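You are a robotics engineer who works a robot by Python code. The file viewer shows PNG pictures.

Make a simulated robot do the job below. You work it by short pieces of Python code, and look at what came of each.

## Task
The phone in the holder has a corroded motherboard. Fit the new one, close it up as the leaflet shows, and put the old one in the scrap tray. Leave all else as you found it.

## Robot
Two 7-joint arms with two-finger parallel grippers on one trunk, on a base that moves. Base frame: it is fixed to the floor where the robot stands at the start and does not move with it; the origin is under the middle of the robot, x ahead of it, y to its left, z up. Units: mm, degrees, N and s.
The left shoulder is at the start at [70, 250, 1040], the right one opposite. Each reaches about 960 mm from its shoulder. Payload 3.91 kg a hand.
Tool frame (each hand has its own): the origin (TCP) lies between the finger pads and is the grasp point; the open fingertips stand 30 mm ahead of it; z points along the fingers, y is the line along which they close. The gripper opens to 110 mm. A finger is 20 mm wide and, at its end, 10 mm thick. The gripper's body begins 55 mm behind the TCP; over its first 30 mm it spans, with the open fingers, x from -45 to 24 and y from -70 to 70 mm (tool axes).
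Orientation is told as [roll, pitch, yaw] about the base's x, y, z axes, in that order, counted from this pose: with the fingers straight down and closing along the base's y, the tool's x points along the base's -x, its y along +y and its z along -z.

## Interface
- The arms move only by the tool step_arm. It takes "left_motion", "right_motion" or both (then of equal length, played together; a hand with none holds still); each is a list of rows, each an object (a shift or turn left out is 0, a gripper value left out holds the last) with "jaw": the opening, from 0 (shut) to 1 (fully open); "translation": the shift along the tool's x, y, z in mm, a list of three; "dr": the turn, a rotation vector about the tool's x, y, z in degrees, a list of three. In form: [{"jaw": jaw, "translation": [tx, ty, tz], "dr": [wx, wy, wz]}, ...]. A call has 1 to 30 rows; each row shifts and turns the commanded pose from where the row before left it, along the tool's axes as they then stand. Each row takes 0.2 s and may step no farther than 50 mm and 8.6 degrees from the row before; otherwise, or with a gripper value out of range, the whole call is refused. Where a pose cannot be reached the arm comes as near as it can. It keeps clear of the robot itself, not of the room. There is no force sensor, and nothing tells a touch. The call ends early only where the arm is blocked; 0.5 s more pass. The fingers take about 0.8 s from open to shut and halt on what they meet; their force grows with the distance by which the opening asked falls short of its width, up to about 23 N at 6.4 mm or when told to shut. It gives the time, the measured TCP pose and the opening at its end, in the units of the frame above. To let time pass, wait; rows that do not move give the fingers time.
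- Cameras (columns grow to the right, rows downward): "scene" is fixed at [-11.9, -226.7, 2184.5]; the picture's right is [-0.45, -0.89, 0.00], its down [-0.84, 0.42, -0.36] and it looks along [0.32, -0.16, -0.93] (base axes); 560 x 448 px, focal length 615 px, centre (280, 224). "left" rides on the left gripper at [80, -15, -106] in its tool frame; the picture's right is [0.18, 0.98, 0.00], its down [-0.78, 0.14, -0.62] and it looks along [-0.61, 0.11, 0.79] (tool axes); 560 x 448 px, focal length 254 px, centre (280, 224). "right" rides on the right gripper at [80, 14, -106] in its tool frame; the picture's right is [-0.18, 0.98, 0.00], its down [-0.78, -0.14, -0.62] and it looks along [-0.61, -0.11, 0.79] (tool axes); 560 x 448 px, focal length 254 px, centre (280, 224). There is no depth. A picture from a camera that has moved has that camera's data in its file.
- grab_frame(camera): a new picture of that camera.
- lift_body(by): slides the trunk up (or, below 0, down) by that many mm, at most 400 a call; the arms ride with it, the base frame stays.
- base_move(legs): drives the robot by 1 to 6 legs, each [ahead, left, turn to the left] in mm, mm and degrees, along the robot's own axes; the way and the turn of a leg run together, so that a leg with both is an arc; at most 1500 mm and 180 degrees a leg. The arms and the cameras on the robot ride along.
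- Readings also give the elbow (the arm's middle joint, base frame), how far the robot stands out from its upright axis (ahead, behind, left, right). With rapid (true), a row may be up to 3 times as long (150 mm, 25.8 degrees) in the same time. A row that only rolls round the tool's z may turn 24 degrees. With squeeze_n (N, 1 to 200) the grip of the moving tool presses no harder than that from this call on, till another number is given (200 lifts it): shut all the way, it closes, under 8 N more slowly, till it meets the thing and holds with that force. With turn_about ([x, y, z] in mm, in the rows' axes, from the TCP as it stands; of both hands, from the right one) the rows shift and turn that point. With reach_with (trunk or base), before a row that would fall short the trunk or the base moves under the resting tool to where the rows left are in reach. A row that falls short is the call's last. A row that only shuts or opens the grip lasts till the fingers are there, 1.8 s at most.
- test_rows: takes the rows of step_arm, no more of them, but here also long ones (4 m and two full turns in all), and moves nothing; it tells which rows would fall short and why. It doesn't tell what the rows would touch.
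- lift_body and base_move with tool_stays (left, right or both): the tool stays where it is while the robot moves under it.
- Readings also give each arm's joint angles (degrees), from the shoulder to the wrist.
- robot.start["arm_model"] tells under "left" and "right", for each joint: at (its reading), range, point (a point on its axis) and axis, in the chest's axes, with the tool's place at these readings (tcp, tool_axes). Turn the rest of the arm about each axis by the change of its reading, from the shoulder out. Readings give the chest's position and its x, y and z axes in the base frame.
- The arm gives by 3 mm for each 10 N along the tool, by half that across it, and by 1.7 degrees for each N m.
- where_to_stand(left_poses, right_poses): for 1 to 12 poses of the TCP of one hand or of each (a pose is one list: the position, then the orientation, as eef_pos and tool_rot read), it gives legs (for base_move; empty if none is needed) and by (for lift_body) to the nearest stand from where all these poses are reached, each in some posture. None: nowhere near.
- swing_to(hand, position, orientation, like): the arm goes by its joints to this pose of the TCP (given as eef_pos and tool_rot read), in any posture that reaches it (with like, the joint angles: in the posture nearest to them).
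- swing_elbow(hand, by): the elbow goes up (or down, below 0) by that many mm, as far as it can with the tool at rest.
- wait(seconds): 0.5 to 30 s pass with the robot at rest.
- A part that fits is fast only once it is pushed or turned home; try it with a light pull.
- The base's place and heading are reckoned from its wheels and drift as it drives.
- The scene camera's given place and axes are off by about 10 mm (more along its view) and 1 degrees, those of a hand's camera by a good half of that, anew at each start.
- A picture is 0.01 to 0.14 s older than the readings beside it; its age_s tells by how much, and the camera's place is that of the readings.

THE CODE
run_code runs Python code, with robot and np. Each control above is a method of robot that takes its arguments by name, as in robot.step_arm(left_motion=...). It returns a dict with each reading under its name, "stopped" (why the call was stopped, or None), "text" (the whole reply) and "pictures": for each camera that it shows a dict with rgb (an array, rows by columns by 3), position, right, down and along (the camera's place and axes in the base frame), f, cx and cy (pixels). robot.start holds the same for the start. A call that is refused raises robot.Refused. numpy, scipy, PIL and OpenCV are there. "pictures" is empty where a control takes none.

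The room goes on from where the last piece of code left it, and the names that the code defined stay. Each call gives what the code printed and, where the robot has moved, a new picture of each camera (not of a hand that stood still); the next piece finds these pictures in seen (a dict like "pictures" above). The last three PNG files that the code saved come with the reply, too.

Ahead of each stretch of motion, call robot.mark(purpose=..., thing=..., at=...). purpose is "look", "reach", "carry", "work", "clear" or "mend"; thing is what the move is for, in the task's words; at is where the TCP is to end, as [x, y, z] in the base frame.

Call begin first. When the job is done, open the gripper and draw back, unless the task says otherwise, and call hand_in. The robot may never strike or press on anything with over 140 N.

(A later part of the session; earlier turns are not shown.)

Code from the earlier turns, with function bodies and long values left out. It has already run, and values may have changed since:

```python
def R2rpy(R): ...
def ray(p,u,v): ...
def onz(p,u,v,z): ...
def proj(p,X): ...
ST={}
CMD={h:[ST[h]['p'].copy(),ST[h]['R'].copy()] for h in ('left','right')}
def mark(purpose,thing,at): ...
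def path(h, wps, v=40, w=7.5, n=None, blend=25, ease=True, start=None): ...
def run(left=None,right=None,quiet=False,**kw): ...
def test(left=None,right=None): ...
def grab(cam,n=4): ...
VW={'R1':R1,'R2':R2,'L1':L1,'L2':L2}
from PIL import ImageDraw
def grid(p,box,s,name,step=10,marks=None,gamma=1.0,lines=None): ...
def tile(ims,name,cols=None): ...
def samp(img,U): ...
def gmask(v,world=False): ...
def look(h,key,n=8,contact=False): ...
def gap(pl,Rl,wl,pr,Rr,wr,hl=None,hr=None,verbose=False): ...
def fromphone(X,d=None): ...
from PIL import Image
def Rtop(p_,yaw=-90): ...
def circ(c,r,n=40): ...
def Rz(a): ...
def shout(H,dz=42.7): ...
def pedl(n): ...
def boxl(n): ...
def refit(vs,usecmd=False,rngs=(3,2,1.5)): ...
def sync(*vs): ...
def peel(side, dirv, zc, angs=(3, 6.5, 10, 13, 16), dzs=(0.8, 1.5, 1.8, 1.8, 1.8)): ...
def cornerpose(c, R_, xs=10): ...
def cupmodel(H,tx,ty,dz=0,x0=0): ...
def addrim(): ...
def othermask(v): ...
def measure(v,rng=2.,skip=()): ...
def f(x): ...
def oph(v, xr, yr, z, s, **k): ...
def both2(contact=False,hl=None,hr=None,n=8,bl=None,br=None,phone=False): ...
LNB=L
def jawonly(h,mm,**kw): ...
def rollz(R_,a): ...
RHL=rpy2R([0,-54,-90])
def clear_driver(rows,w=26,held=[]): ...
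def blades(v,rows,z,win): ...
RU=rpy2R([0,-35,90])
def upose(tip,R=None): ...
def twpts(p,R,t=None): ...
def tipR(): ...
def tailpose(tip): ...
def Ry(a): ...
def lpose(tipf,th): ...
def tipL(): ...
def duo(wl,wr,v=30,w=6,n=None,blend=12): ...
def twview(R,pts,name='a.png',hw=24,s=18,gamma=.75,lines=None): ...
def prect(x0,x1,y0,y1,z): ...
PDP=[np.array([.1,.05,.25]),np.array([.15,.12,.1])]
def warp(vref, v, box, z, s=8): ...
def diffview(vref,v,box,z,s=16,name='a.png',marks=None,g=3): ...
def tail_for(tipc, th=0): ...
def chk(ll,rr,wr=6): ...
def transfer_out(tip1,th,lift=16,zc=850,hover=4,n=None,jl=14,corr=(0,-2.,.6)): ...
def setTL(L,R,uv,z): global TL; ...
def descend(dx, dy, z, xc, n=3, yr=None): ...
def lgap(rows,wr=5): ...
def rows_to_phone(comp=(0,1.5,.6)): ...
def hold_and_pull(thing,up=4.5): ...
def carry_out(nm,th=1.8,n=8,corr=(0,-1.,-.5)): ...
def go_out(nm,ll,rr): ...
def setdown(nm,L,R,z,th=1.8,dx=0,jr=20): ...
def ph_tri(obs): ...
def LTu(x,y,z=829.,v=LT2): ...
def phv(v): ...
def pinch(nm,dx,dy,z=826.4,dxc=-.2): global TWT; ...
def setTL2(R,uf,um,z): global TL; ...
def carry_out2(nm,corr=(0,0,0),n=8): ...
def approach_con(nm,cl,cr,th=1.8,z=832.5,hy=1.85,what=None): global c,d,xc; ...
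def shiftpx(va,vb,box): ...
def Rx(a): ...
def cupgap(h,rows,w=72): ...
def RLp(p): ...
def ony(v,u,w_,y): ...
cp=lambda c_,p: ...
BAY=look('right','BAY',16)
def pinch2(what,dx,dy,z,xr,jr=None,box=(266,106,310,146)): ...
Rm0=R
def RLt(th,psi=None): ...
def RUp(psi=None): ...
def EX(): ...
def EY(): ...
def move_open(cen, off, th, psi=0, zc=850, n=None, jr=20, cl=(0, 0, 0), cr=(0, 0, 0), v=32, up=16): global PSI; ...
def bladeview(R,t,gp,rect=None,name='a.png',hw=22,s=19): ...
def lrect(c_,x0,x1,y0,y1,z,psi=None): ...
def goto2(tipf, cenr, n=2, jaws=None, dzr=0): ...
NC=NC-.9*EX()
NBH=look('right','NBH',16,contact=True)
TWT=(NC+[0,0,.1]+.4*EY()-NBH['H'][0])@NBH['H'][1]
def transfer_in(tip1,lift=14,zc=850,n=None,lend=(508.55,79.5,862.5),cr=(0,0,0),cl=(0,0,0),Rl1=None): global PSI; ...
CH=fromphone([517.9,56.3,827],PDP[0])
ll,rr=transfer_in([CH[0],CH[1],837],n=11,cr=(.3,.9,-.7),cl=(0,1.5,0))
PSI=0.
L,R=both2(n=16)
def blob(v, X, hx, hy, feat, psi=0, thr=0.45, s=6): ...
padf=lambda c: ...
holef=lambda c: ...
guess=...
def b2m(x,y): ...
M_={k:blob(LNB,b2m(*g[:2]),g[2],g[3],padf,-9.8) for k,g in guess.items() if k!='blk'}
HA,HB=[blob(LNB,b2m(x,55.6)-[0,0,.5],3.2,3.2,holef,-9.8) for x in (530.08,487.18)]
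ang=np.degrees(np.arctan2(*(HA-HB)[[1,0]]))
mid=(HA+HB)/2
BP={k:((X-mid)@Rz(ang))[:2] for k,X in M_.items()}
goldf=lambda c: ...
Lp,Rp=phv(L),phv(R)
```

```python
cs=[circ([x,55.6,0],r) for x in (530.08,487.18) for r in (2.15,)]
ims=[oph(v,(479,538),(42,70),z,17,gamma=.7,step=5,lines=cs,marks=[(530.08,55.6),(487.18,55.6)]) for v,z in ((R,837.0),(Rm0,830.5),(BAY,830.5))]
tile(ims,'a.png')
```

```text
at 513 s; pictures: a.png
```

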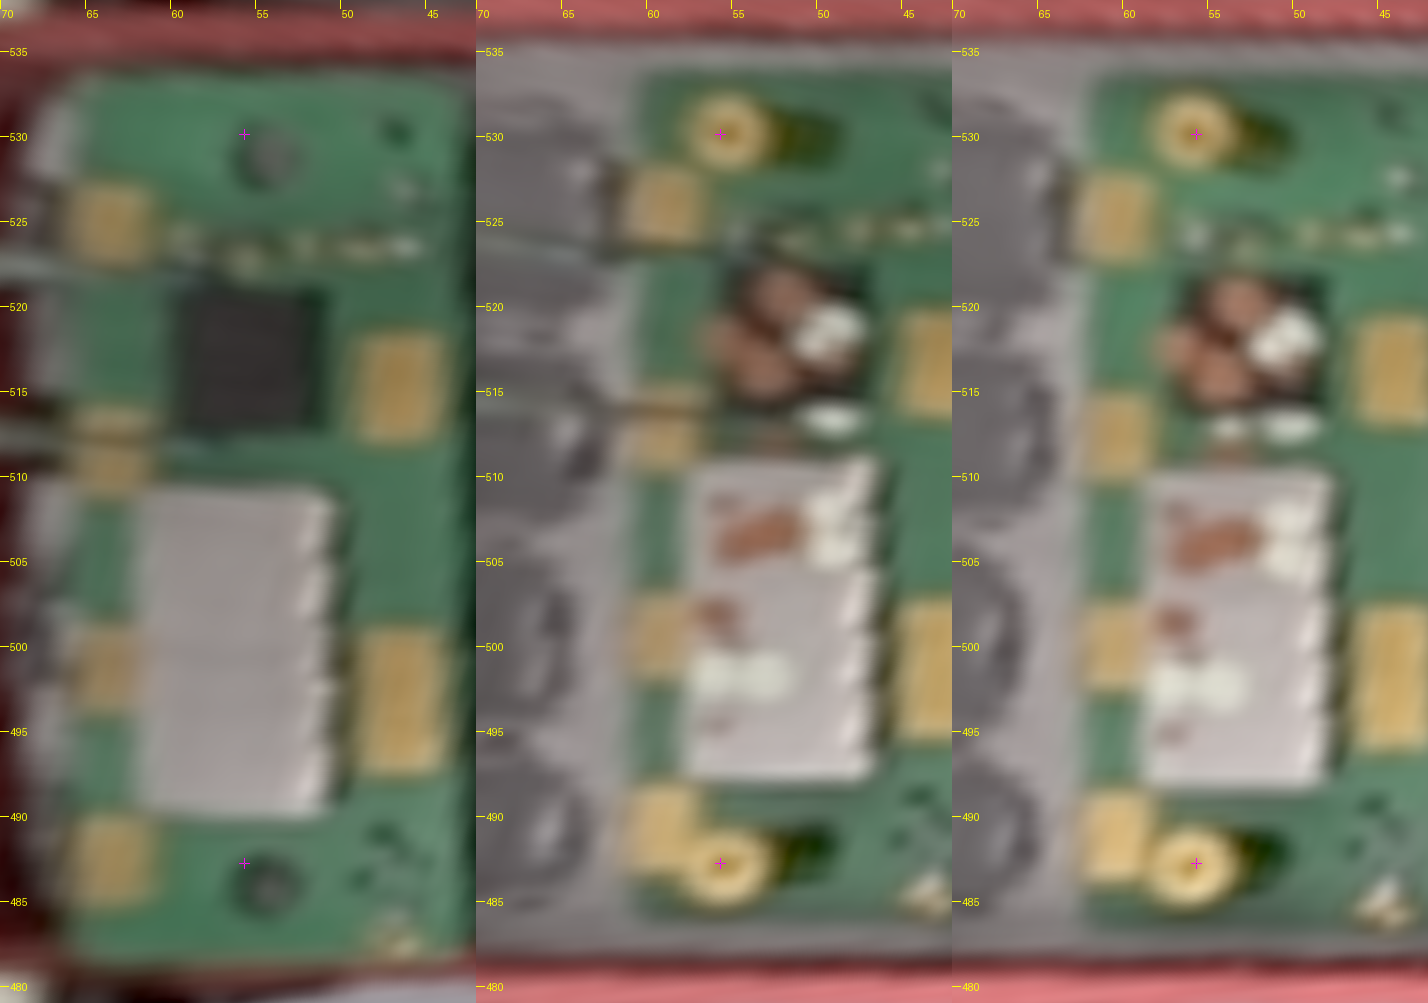

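```python
sync(L,R)
pr=CMD['right'][0].copy()
mark('carry','new motherboard onto its bosses',pr+[1.2,1.25,-10])
run(right=[(pr+[1.2,1.25,-2.2],RU,None),(pr+[1.2,1.25,-4.4],RU,None)],quiet=True)
L,R=both2(n=16);print(R['H'][0]-CMD['right'][0],R['H'][0]+R['H'][1]@TWT)
Lp=phv(L)
ln=[proj(Lp,np.array([[483.4,66.7,z],[533.8,66.7,z]])) for z in (830.5,831.6)]
tile([grid(L,(225,142,340,190),13,None,step=5,gamma=.7),grid(L,(225,142,340,190),13,None,step=5,gamma=.7,lines=ln,marks=proj(Lp,np.array([[530.08,55.6,830.5],[487.18,55.6,830.5]])))],'a.png',cols=1)
oph(R,(479,538),(42,70),832.6,17,gamma=.7,step=5,marks=[(530.08,55.6),(487.18,55.6)],name='b.png')
```

```text
L [506.74  79.72 859.99] [  0.01 -54.05 -90.11] 6 R [518.76  34.2  907.98] [  0.02 -35.06  89.99] 11 PD [0.19 0.05 0.14] ['roxN', 'roxF', 'roxN', 'roxF', 'royL']
[0.7  0.19 0.14] [519.44  57.08 832.69]
at 514 s; pictures: scene, right, a.png, b.png
```

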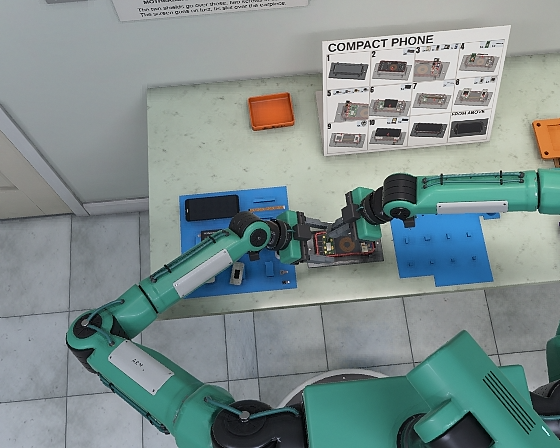

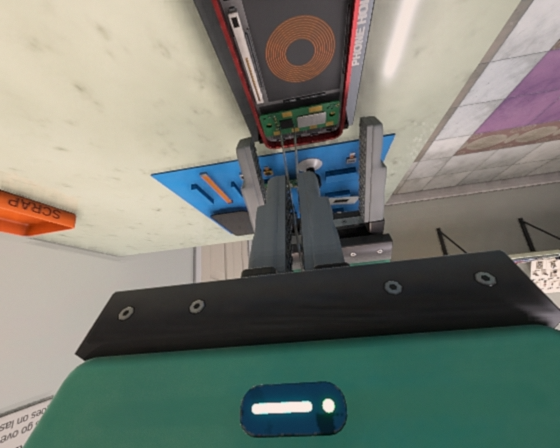

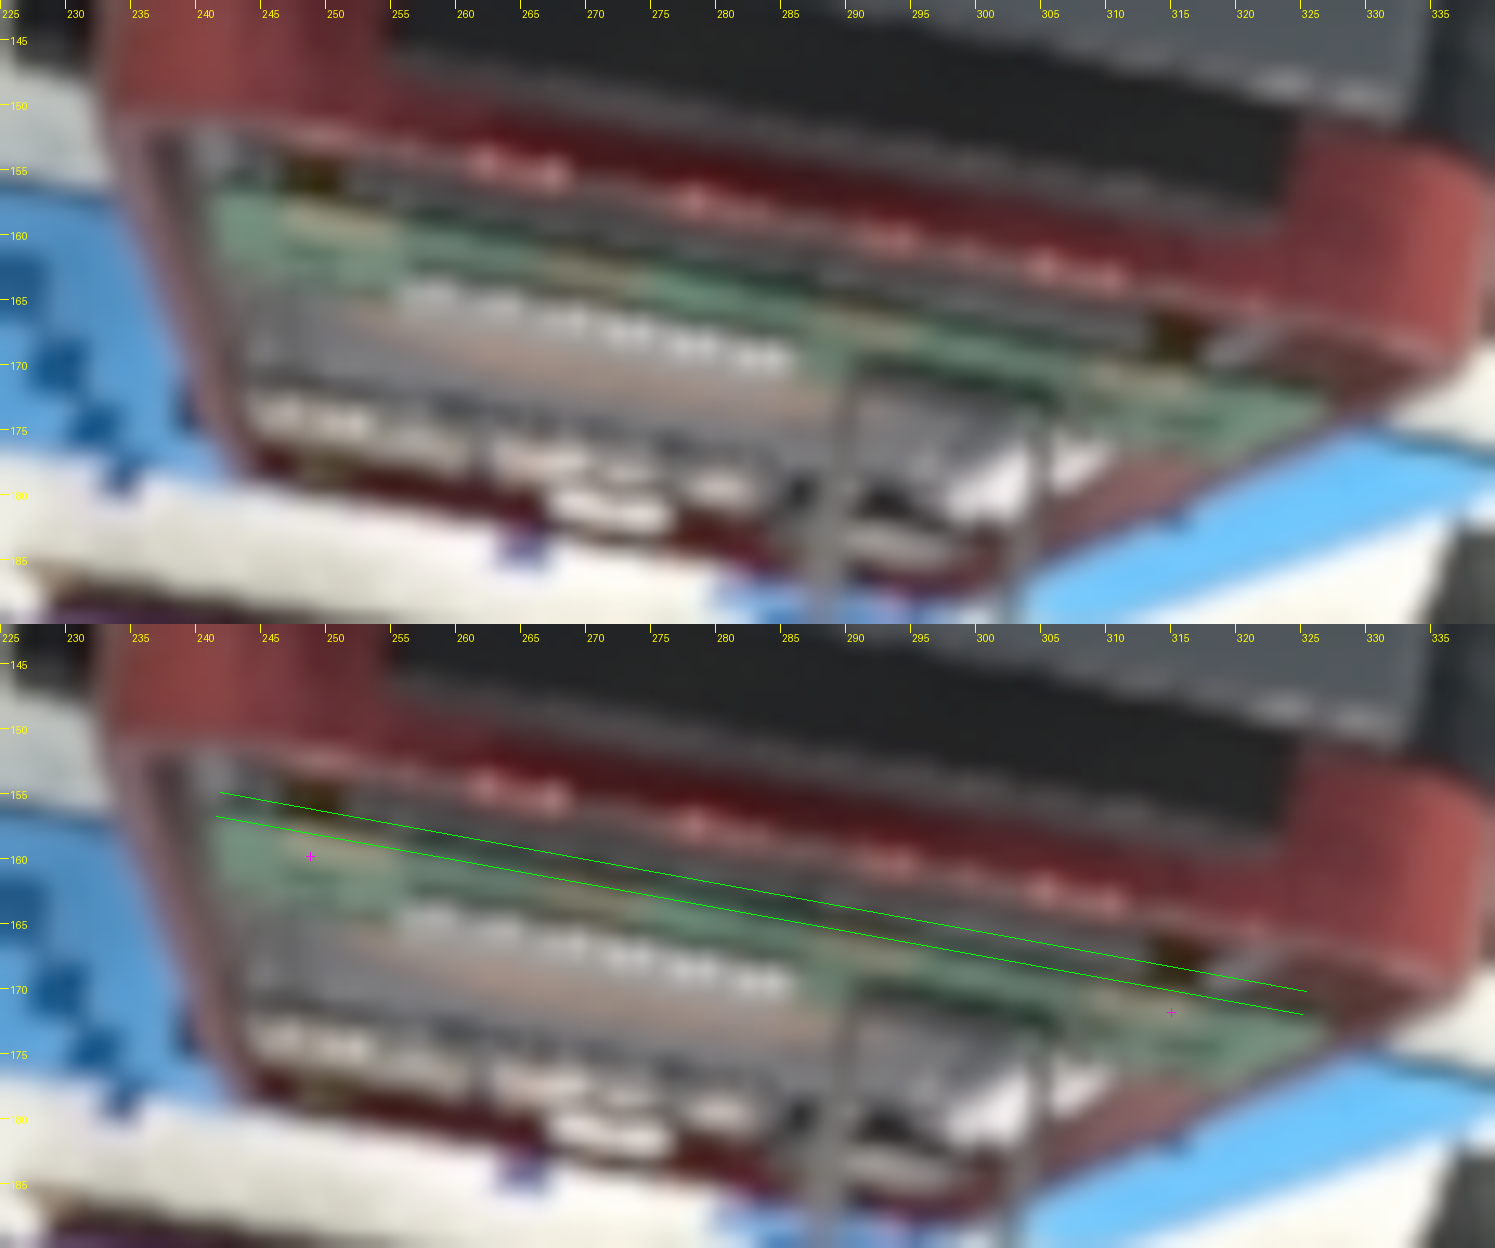

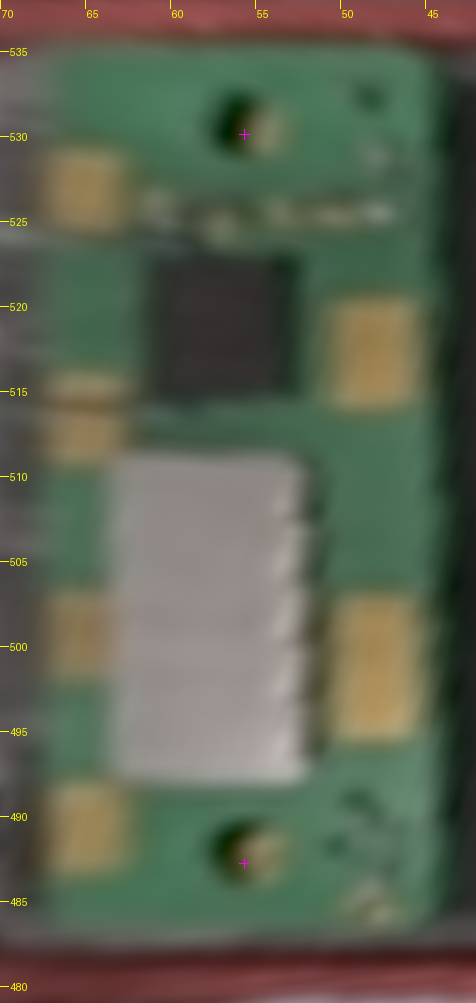

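```python
sync(R)
pr=CMD['right'][0].copy()
run(right=[(pr+[-.6,-.9,.3],RU,None),(pr+[-.6,-.9,-.8],RU,None),(pr+[-.6,-.9,-2.5],RU,None)],quiet=True)
def mbview(zt):
    global L,R
    L,R=both2(n=16,contact='right');print('lag',R['H'][0]-CMD['right'][0],'tip',R['H'][0]+R['H'][1]@TWT,ST['right']['w'])
    Lp=phv(L)
    ln=[proj(Lp,np.array([[483.4,66.7,z],[533.8,66.7,z]])) for z in (zt,)]
    tile([grid(L,(225,142,340,190),13,None,step=5,gamma=.7,lines=ln,marks=proj(Lp,np.array([[530.08,55.6,830.5],[487.18,55.6,830.5]])))],'a.png',cols=1)
    tile([oph(R,(479,538),(42,70),z,17,gamma=.7,step=5,marks=[(530.08,55.6),(487.18,55.6)]) for z in (831.6,830.5,zt)],'b.png')
mbview(829.3)
```

```text
L [506.72  79.63 860.08] [  0.02 -54.05 -90.12] 6 R [518.09  33.91 905.42] [ -0.   -34.97  89.96] 10 PD [0.17 0.06 0.14] ['roxN', 'roxF', 'roxN', 'roxF', 'royL']
lag [-0.07  0.62 -0.05] tip [518.8   56.69 830.11] 5.5
at 515 s; pictures: scene, a.png, b.png
```

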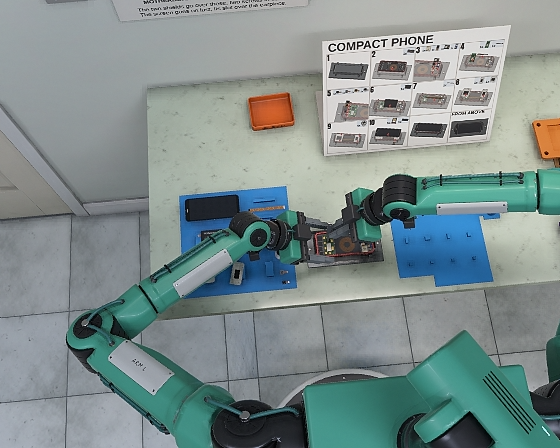

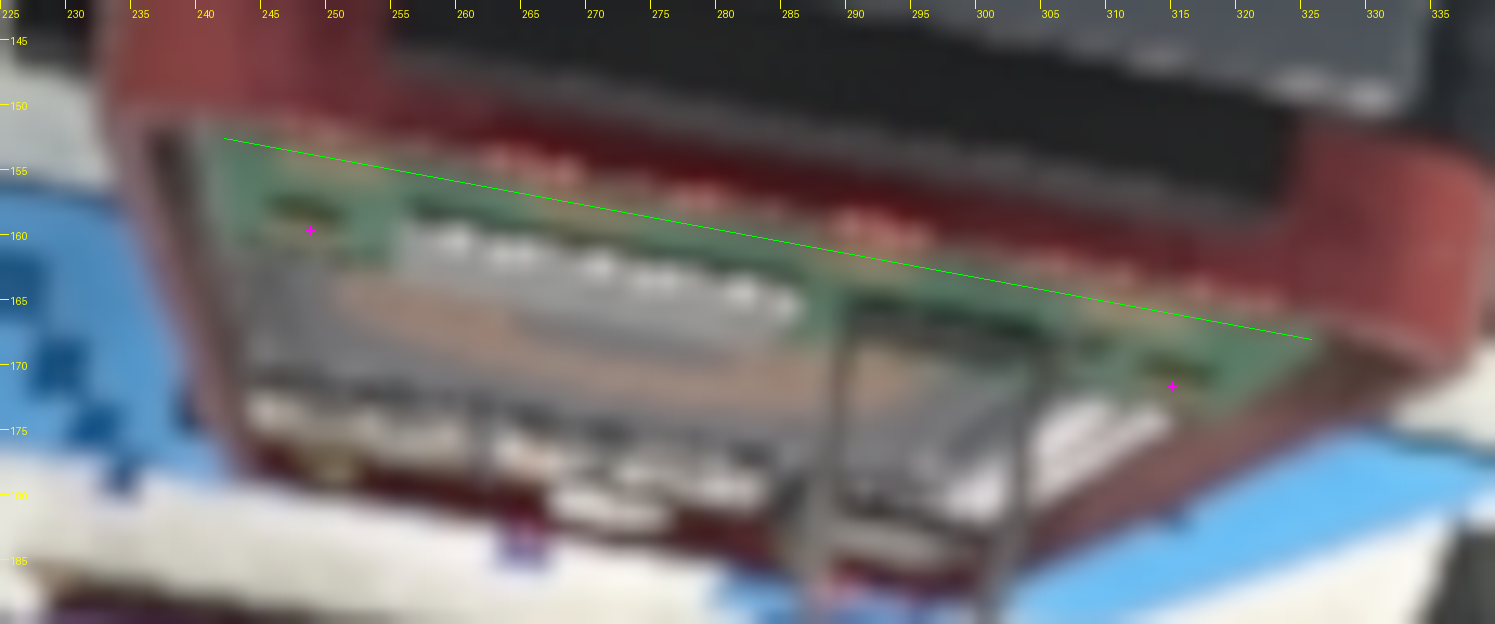

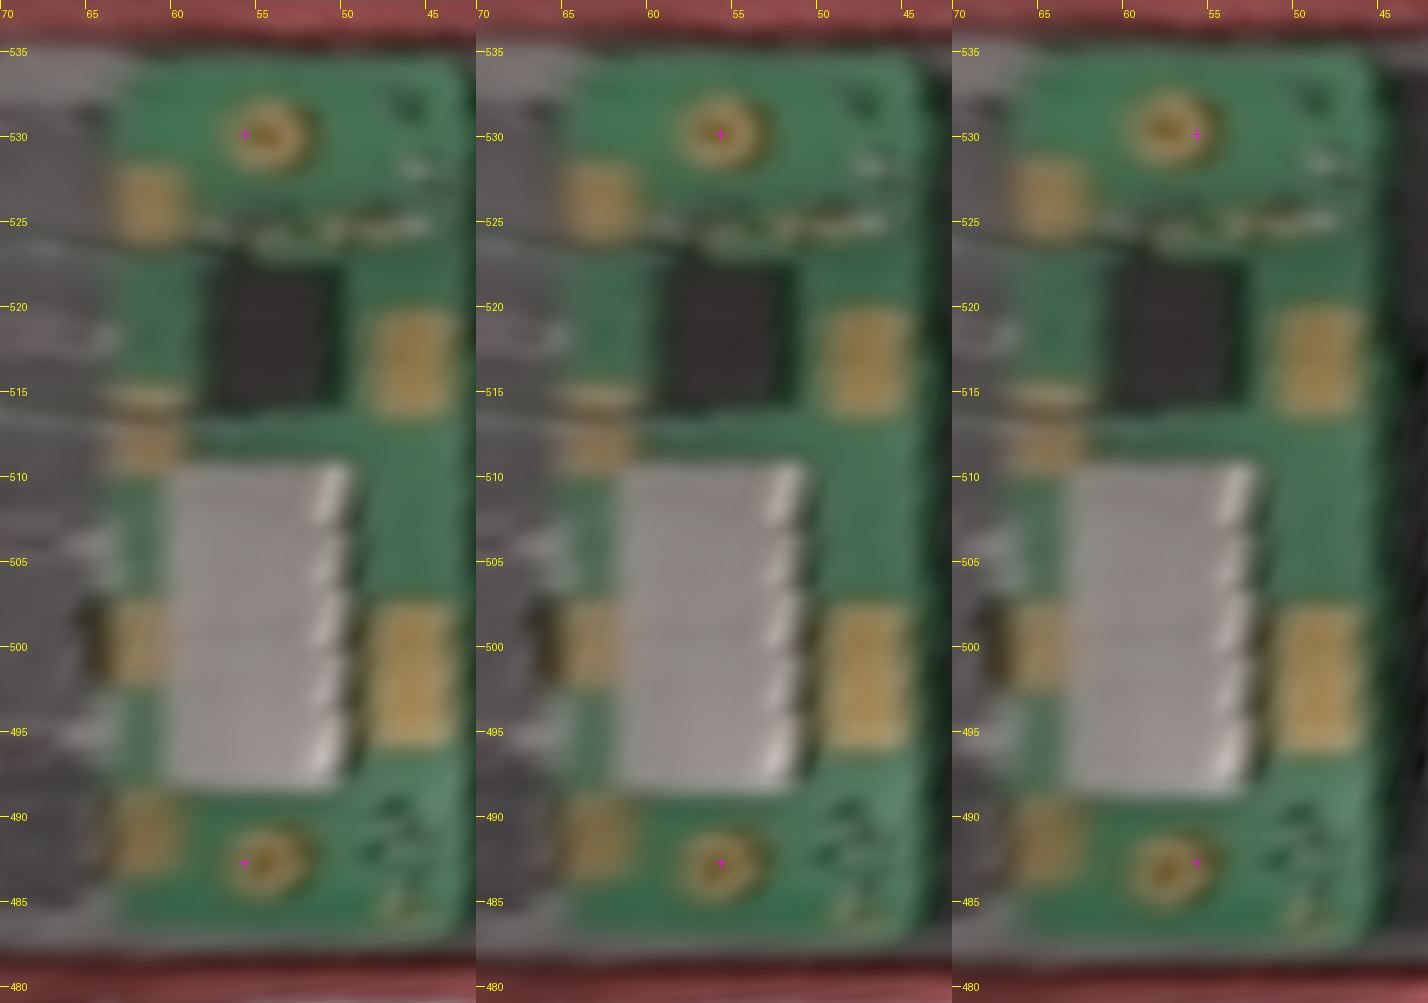

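```python
pr=CMD['right'][0].copy();Lref=L
mark('work','press the new motherboard home',pr+[0,0,-5.3])
run(right=[(pr+[0,0,z],RU,None) for z in (-1.5,-3,-4.3,-5.4,-5.4)],quiet=True)
mbview(826.8)
```

```text
L [506.59  79.72 860.19] [  0.03 -54.04 -90.14] 6 R [518.16  33.11 902.31] [ -0.02 -35.33  89.93] 10 PD [0.04 0.07 0.2 ] ['roxN', 'roxF', 'roxN', 'roxF', 'royL']
lag [ 0.   -0.19  2.23] tip [518.91  56.36 827.14] 5.5
at 516 s; pictures: scene, right, a.png, b.png
```

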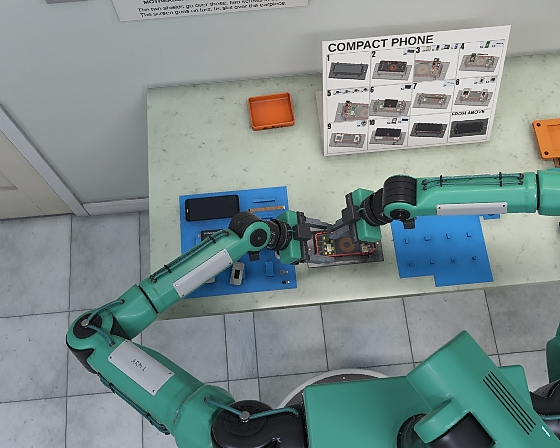

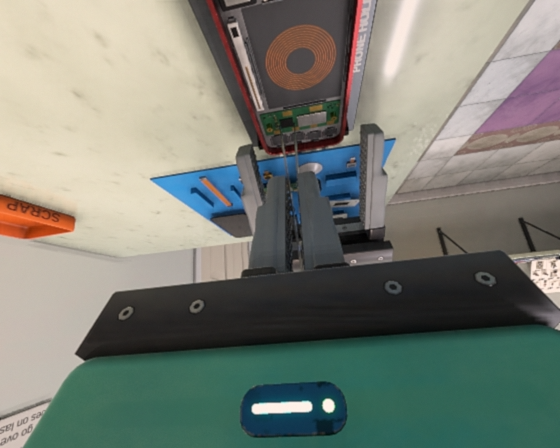

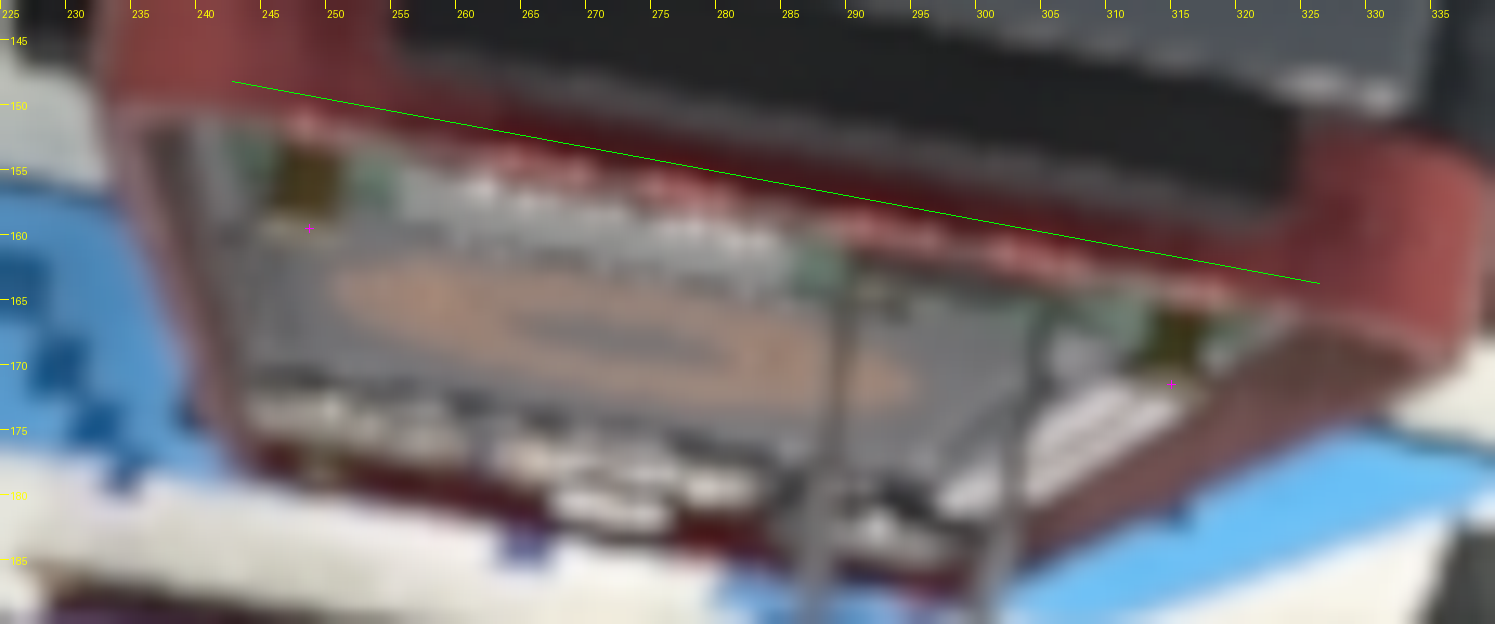

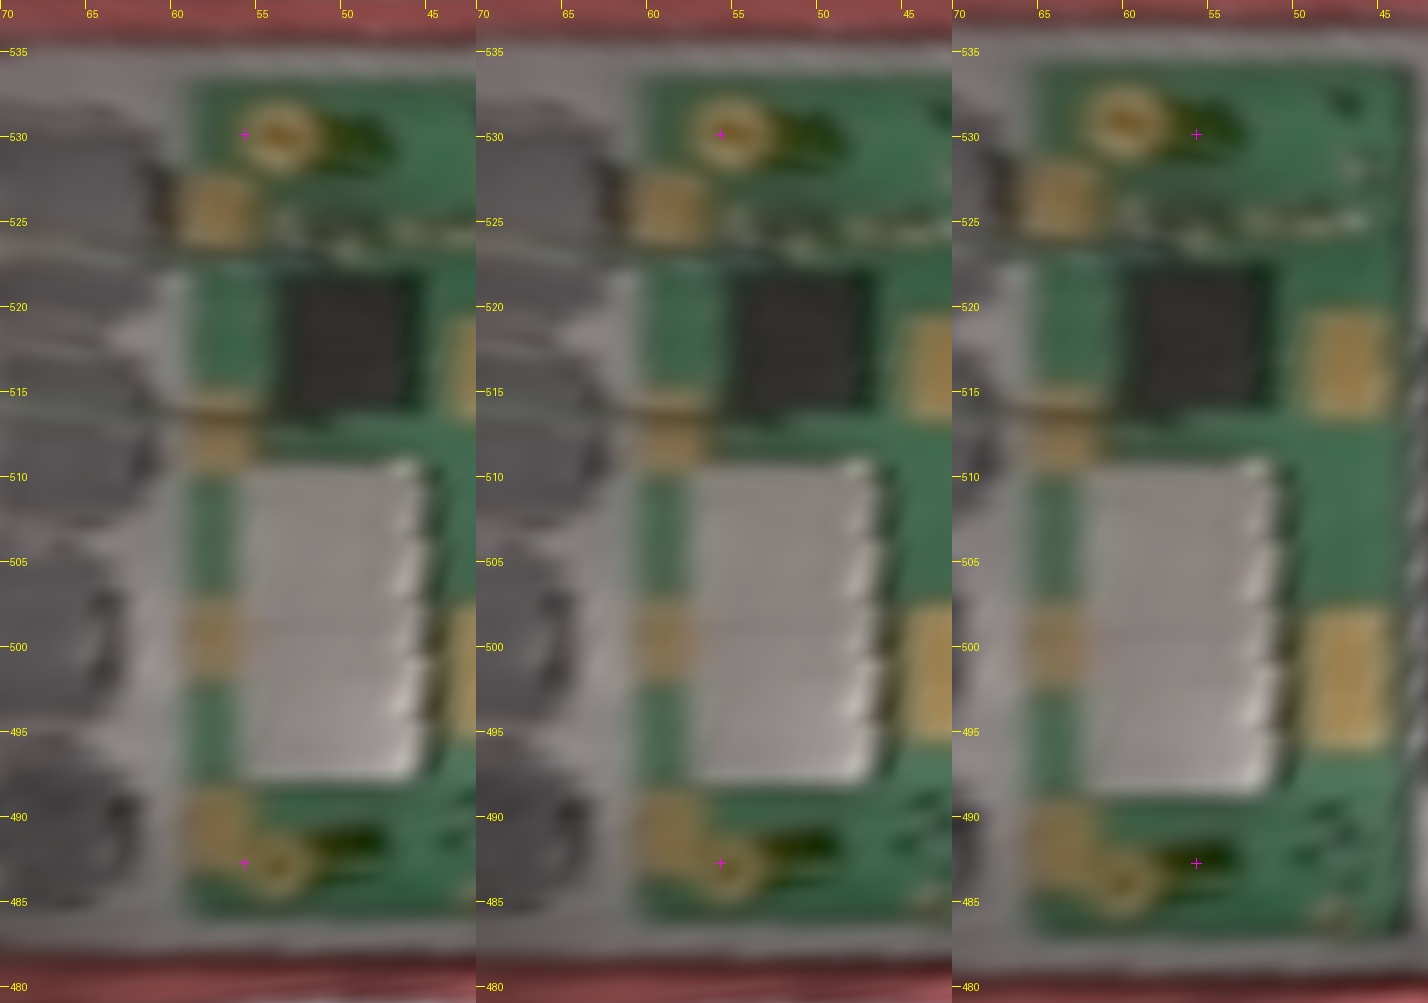

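```python
pr=CMD['right'][0].copy();Lref,Rref=L,R
mark('work','try the new motherboard with a light pull',pr+[0,0,4])
run(right=[(pr+[0,0,z],RU,None) for z in (2,4)],quiet=True)
def pullcheck():
    L=look('left','Lx',10);R=look('right','Rx',10,contact=True)
    print('phone in L',[shiftpx(Lref,L,b) for b in ((226,138,256,160),(318,148,346,176))],'holder',shiftpx(Lref,L,(235,95,345,125)))
    print('phone in R',shiftpx(Rref,R,(265,20,335,85)),'part in R',shiftpx(Rref,R,(276,112,300,136)))
    return L,R
L,R=pullcheck()
tile([grid(Lref,(225,135,345,190),12,None,step=5,gamma=.7),grid(L,(225,135,345,190),12,None,step=5,gamma=.7)],'a.png',cols=1)
```

```text
phone in L [(array([0.02, 0.59], dtype=float32), 0.982), (array([-0.12,  0.34], dtype=float32), 0.982)] holder (array([-0.42,  0.47], dtype=float32), 0.932)
phone in R (array([-0.62, -2.2 ], dtype=float32), 0.969) part in R (array([-0.56, -0.01], dtype=float32), 0.936)
at 517 s; pictures: scene, a.png
```

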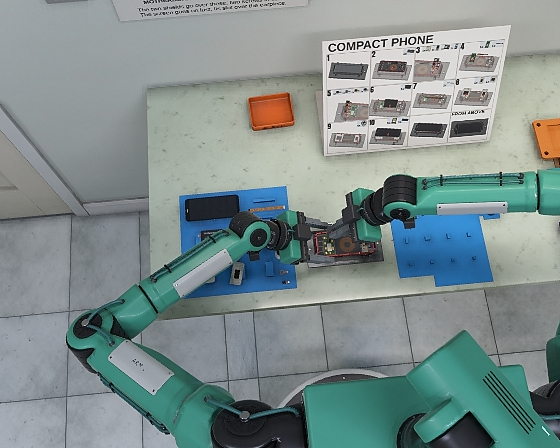

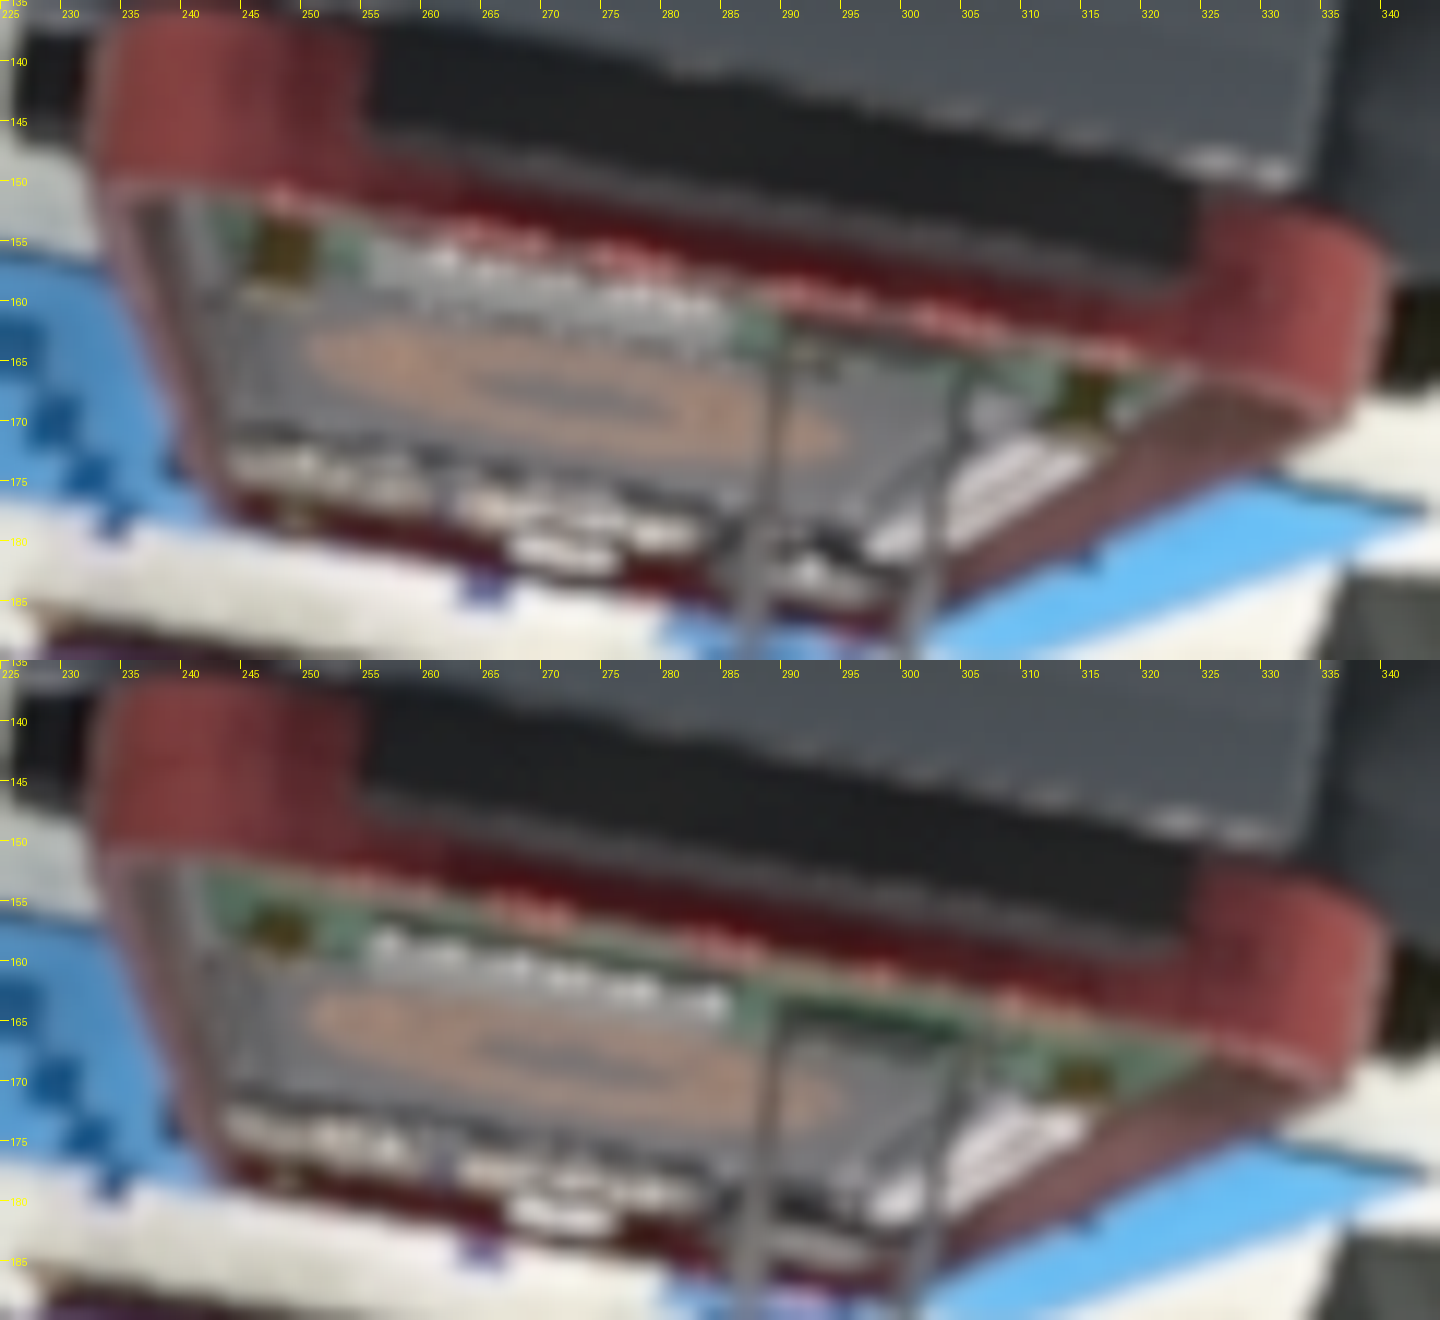

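```python
cands={k:v for k,v in VW.items()};cands.update({k:v for k,v in globals().items() if isinstance(v,dict) and 'rgbf' in v and 'position' in v})
P=np.array([[790,y,z] for y in (-150,-50,50) for z in (880,960)],float);sc=[]
for k,v in cands.items():
    if v.get('cam')=='scene': continue
    dd=(P-v['position'])@v['along']
    if dd.min()<=0: continue
    U=proj(v,P);ok=((U[:,0]>0)&(U[:,0]<560)&(U[:,1]>0)&(U[:,1]<(250 if True else 448))).mean()
    if ok>.5: sc.append((round(float(np.sqrt(abs(np.cross(U[4]-U[0],U[1]-U[0])))),1),round(ok,2),k))
sc.sort(reverse=True);print(sc[:12])
vs=grab('scene',24);grid(vs,(315,20,515,165),8,'a.png',step=0)
```

```text
[(109.0, np.float64(0.67), 'L184'), (108.5, np.float64(0.67), 'L185'), (108.4, np.float64(0.67), 'L183'), (107.9, np.float64(0.67), 'Lo'), (107.8, np.float64(0.67), 'L186'), (106.4, np.float64(0.67), 'L182'), (105.7, np.float64(0.67), 'L227'), (105.6, np.float64(0.67), 'L226'), (105.4, np.float64(0.67), 'L225'), (102.5, np.float64(0.67), 'L235'), (101.3, np.float64(0.67), 'L236'), (101.1, np.float64(0.67), 'L239')]
at 517 s; pictures: a.png
```

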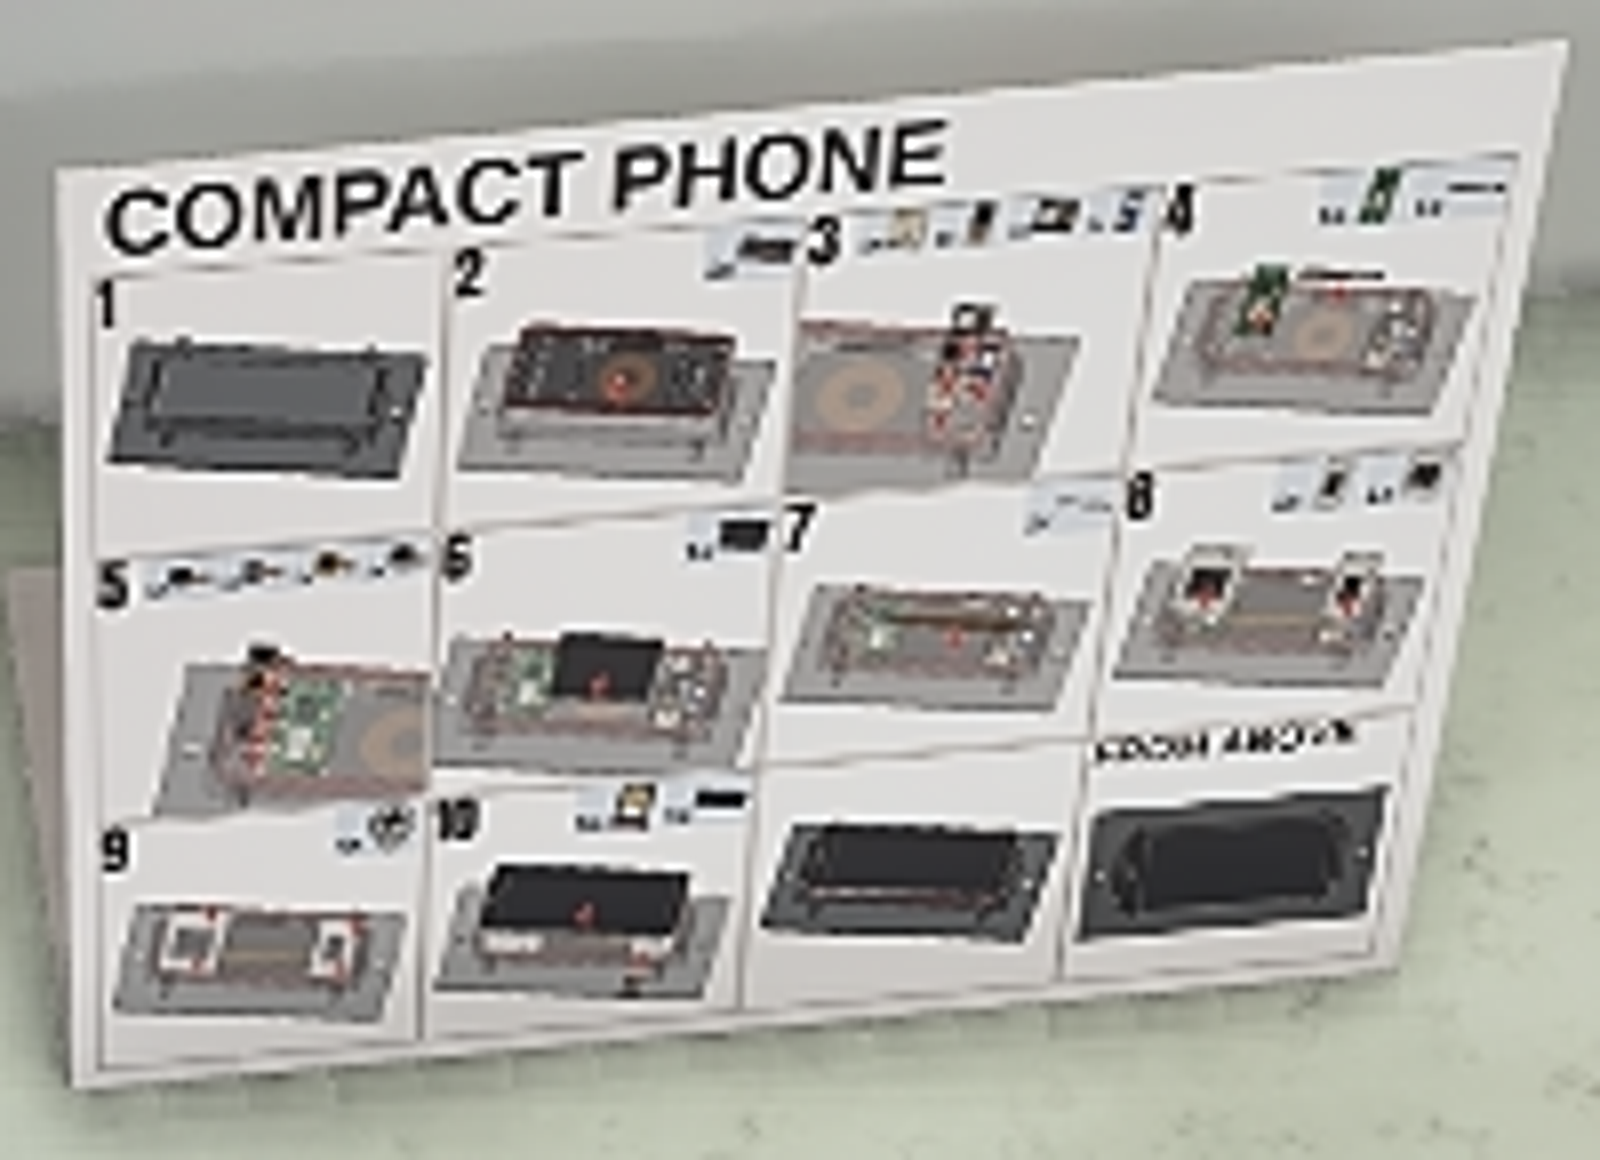

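```python
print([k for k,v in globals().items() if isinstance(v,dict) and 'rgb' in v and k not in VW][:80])
grid(vs,(100,0,320,30),7,'a.png',step=0)
ims=[]
for k in ('R1','R2','L1','L2','R3','L3','R4','L4'):
    im=Image.fromarray(VW[k]['rgb']).copy();ImageDraw.Draw(im).text((5,5),k,fill=(255,255,0));ims.append(im)
tile(ims,'b.png',cols=4)
tile([Image.fromarray(robot.start['pictures'][k]['rgb']) for k in ('left','right','scene')],'c.png')
```

```text
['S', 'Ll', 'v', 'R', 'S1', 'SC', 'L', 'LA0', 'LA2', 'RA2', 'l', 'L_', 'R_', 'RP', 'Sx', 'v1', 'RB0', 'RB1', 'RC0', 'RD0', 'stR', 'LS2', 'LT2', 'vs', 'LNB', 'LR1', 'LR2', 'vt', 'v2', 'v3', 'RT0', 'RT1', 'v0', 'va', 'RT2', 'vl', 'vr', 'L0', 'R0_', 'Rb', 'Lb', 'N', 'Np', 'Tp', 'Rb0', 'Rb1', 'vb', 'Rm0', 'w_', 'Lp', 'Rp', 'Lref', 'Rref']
at 517 s; pictures: a.png, c.png
```

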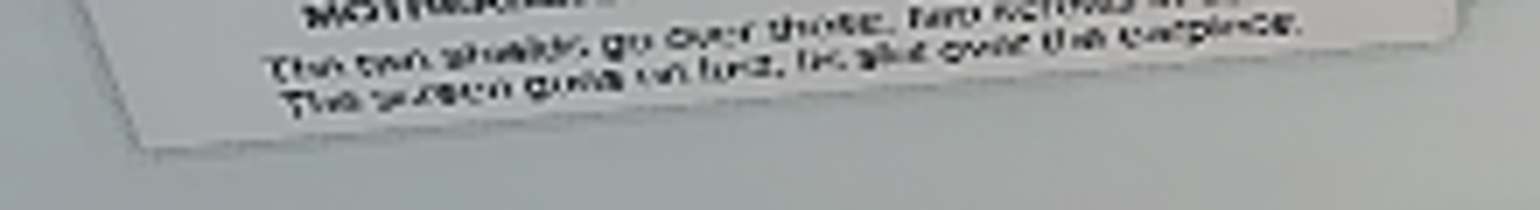

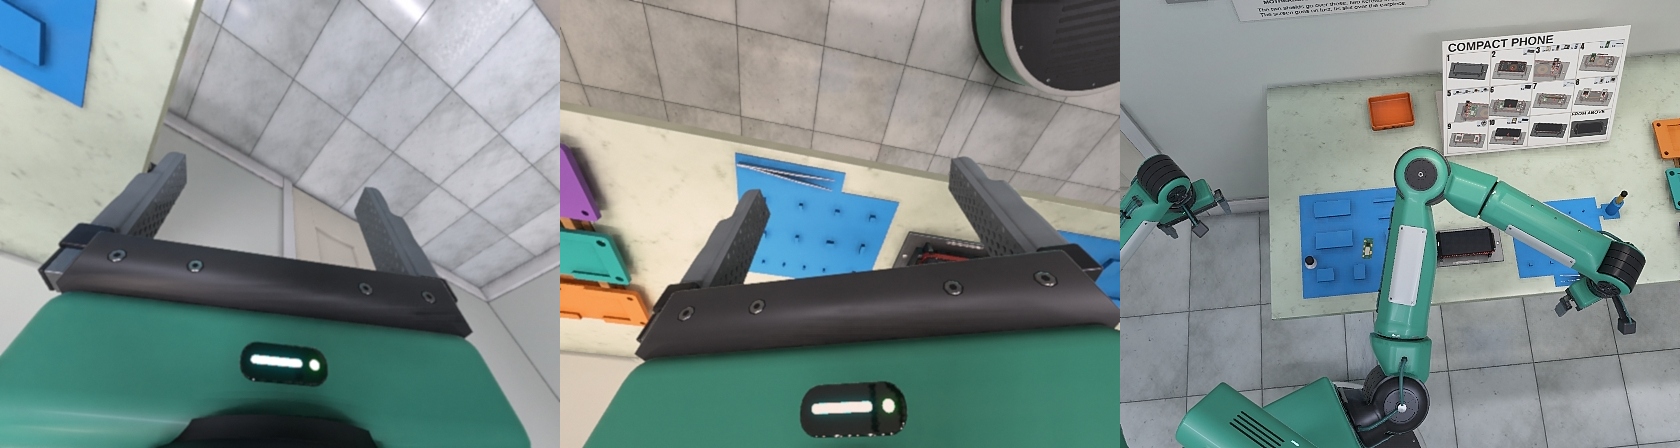

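```python
print(onz(vs,148,88,801.5),onz(vs,540,55.5,801.5))
def onx(v,u,w_,x):
    o,d_=ray(v,u,w_);return o+d_*(x-o[0])/d_[0]
for xw in (980,1020,1060): print(xw,onx(vs,119,21.5,xw),onx(vs,308,5.5,xw))
```

```text
[1007.39  457.86  801.5 ] [1009.97 -591.44  801.5 ]
980 [ 980.    461.32 1098.81] [ 980.     51.25 1103.38]
1020 [1020.    472.86 1051.05] [1020.     44.76 1055.83]
1060 [1060.   484.4 1003.3] [1060.     38.27 1008.27]
at 517 s; pictures: none, as the robot has not moved
```

```python
XW=1020
gy,gz=np.meshgrid(np.linspace(472,45,22),np.linspace(1350,1055,16));P=np.stack([gy*0+XW,gy,gz],-1).reshape(-1,3);sc=[]
for k,v in cands.items():
    if v.get('cam') not in('left','right') or 'w' not in v: continue
    dd=(P-v['position'])@v['along'];U=proj(v,P);ok=(dd>0)&(U[:,0]>0)&(U[:,0]<559)&(U[:,1]>0)&(U[:,1]<447)
    if not ok.any(): continue
    try: m=gmask(v)
    except Exception: continue
    ok[ok]=m[U[ok,1].astype(int),U[ok,0].astype(int)]==0
    sc.append((int(ok.sum()),int(P[ok,2].max()) if ok.any() else 0,k))
sc.sort(reverse=True);print(sc[:20])
def wall(v,s=1.6):
    gy,gz=np.meshgrid(np.arange(500,20,-1/s),np.arange(1400,1030,-1/s));X=np.stack([gy*0+XW,gy,gz],-1);U=proj(v,X);o=samp(v['rgbf'],U)
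    o[(U[...,0]<0)|(U[...,0]>560)|(U[...,1]<0)|(U[...,1]>448)|((X-v['position'])@v['along']<0)]=0
    return Image.fromarray(np.clip(o,0,255).astype(np.uint8))
tile([wall(cands[k]) for _,_,k in sc[:4]],'a.png',cols=2)
```

```text
[(272, 1330, 'L1'), (1, 1055, 'L189'), (0, 0, 'w_'), (0, 0, 'vb'), (0, 0, 'va'), (0, 0, 'v'), (0, 0, 'l'), (0, 0, 'Rx'), (0, 0, 'Rref'), (0, 0, 'Rp'), (0, 0, 'Ro'), (0, 0, 'Rm0'), (0, 0, 'Rb1'), (0, 0, 'Rb0'), (0, 0, 'Rb'), (0, 0, 'Ra'), (0, 0, 'R9'), (0, 0, 'R8'), (0, 0, 'R7'), (0, 0, 'R6')]
at 517 s; pictures: a.png
```

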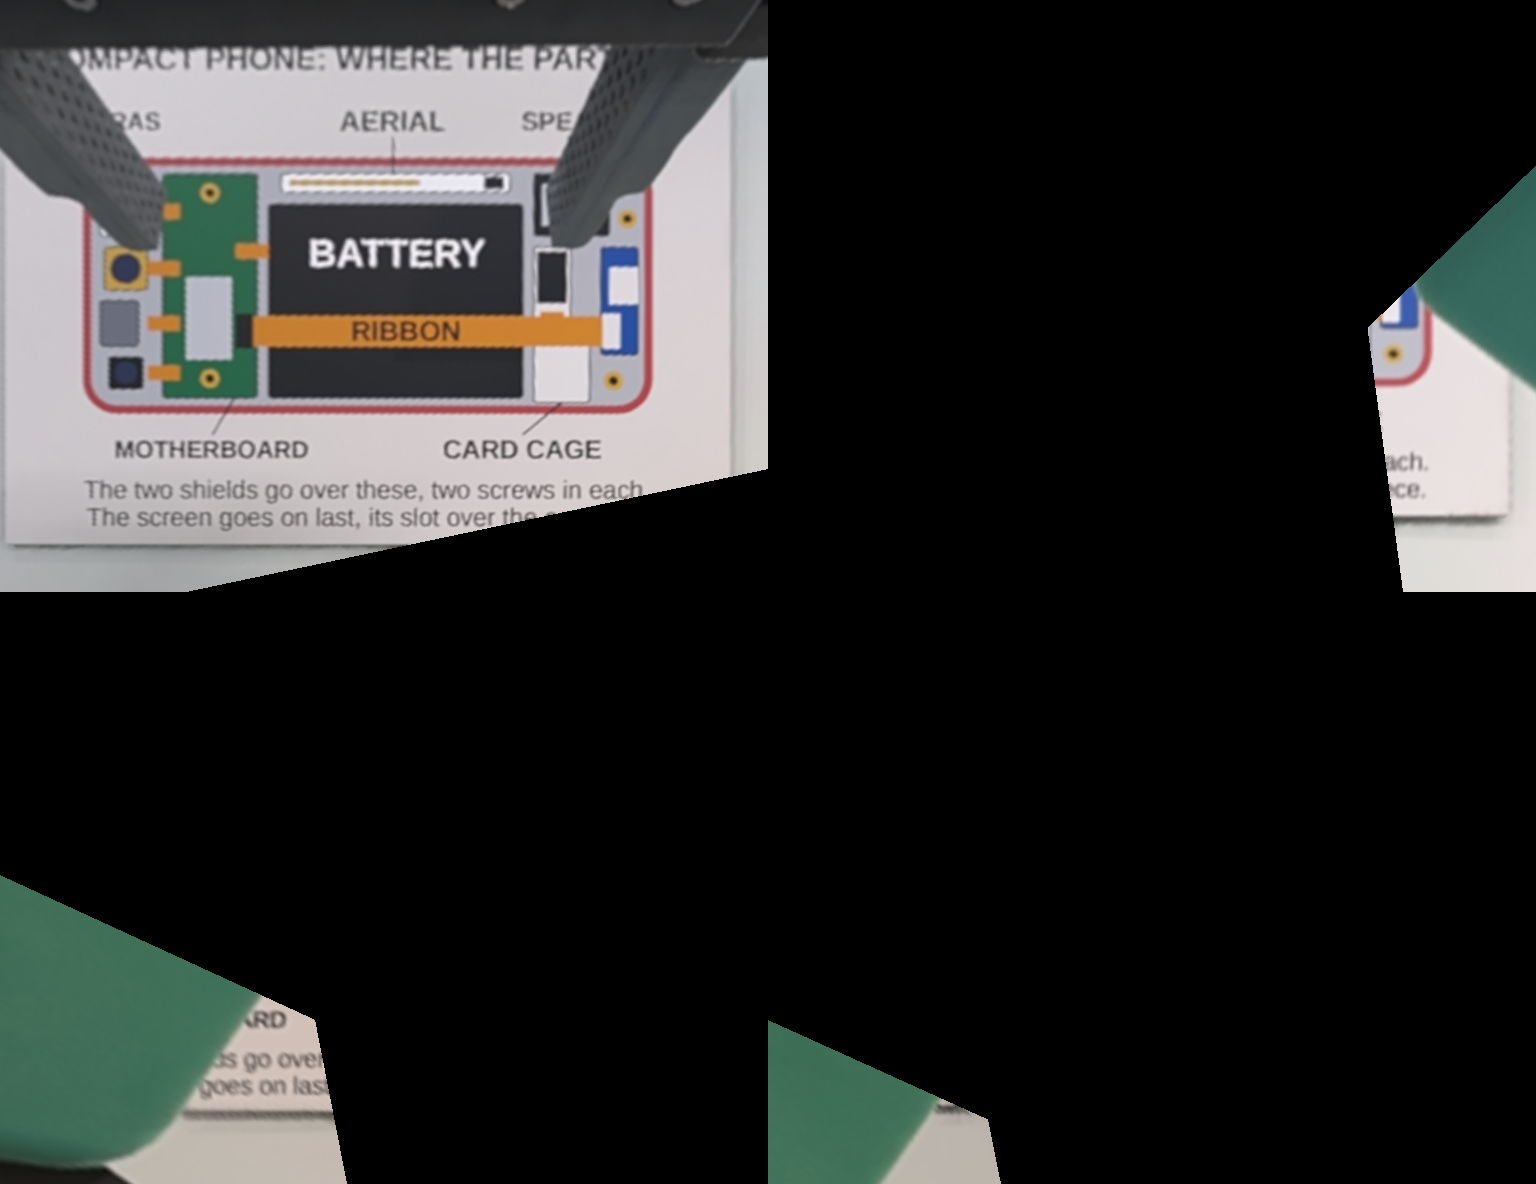

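```python
pr=CMD['right'][0].copy()   # 4 above the first press
mark('work','press the new motherboard home',pr+[0,0,-6.5])
run(right=[(pr+[0,0,-1.5],RU,None),(pr+[0,0,-2.6],RU,None)],quiet=True)
run(right=[(pr+[0,0,-2.6],RU,0),(pr+[0,0,-2.6],RU,0)]+[(pr+[0,0,z],RU,0) for z in (-4,-5.4,-6.6,-6.6,-6.6,-6.6)],quiet=True,squeeze_n=17)
mbview(826.8);Lref,Rref=L,R
```

```text
L [506.4   79.57 860.1 ] [  0.02 -54.04 -90.13] 6 R [517.89  32.14 901.91] [ -0.11 -35.84  89.98] 10 PD [0.01 0.09 0.2 ] ['roxN', 'roxF', 'roxN', 'roxF', 'royL']
lag [-0.27 -1.16  4.43] tip [518.73  56.06 826.95] 5.2
at 520 s; pictures: scene, a.png, b.png
```

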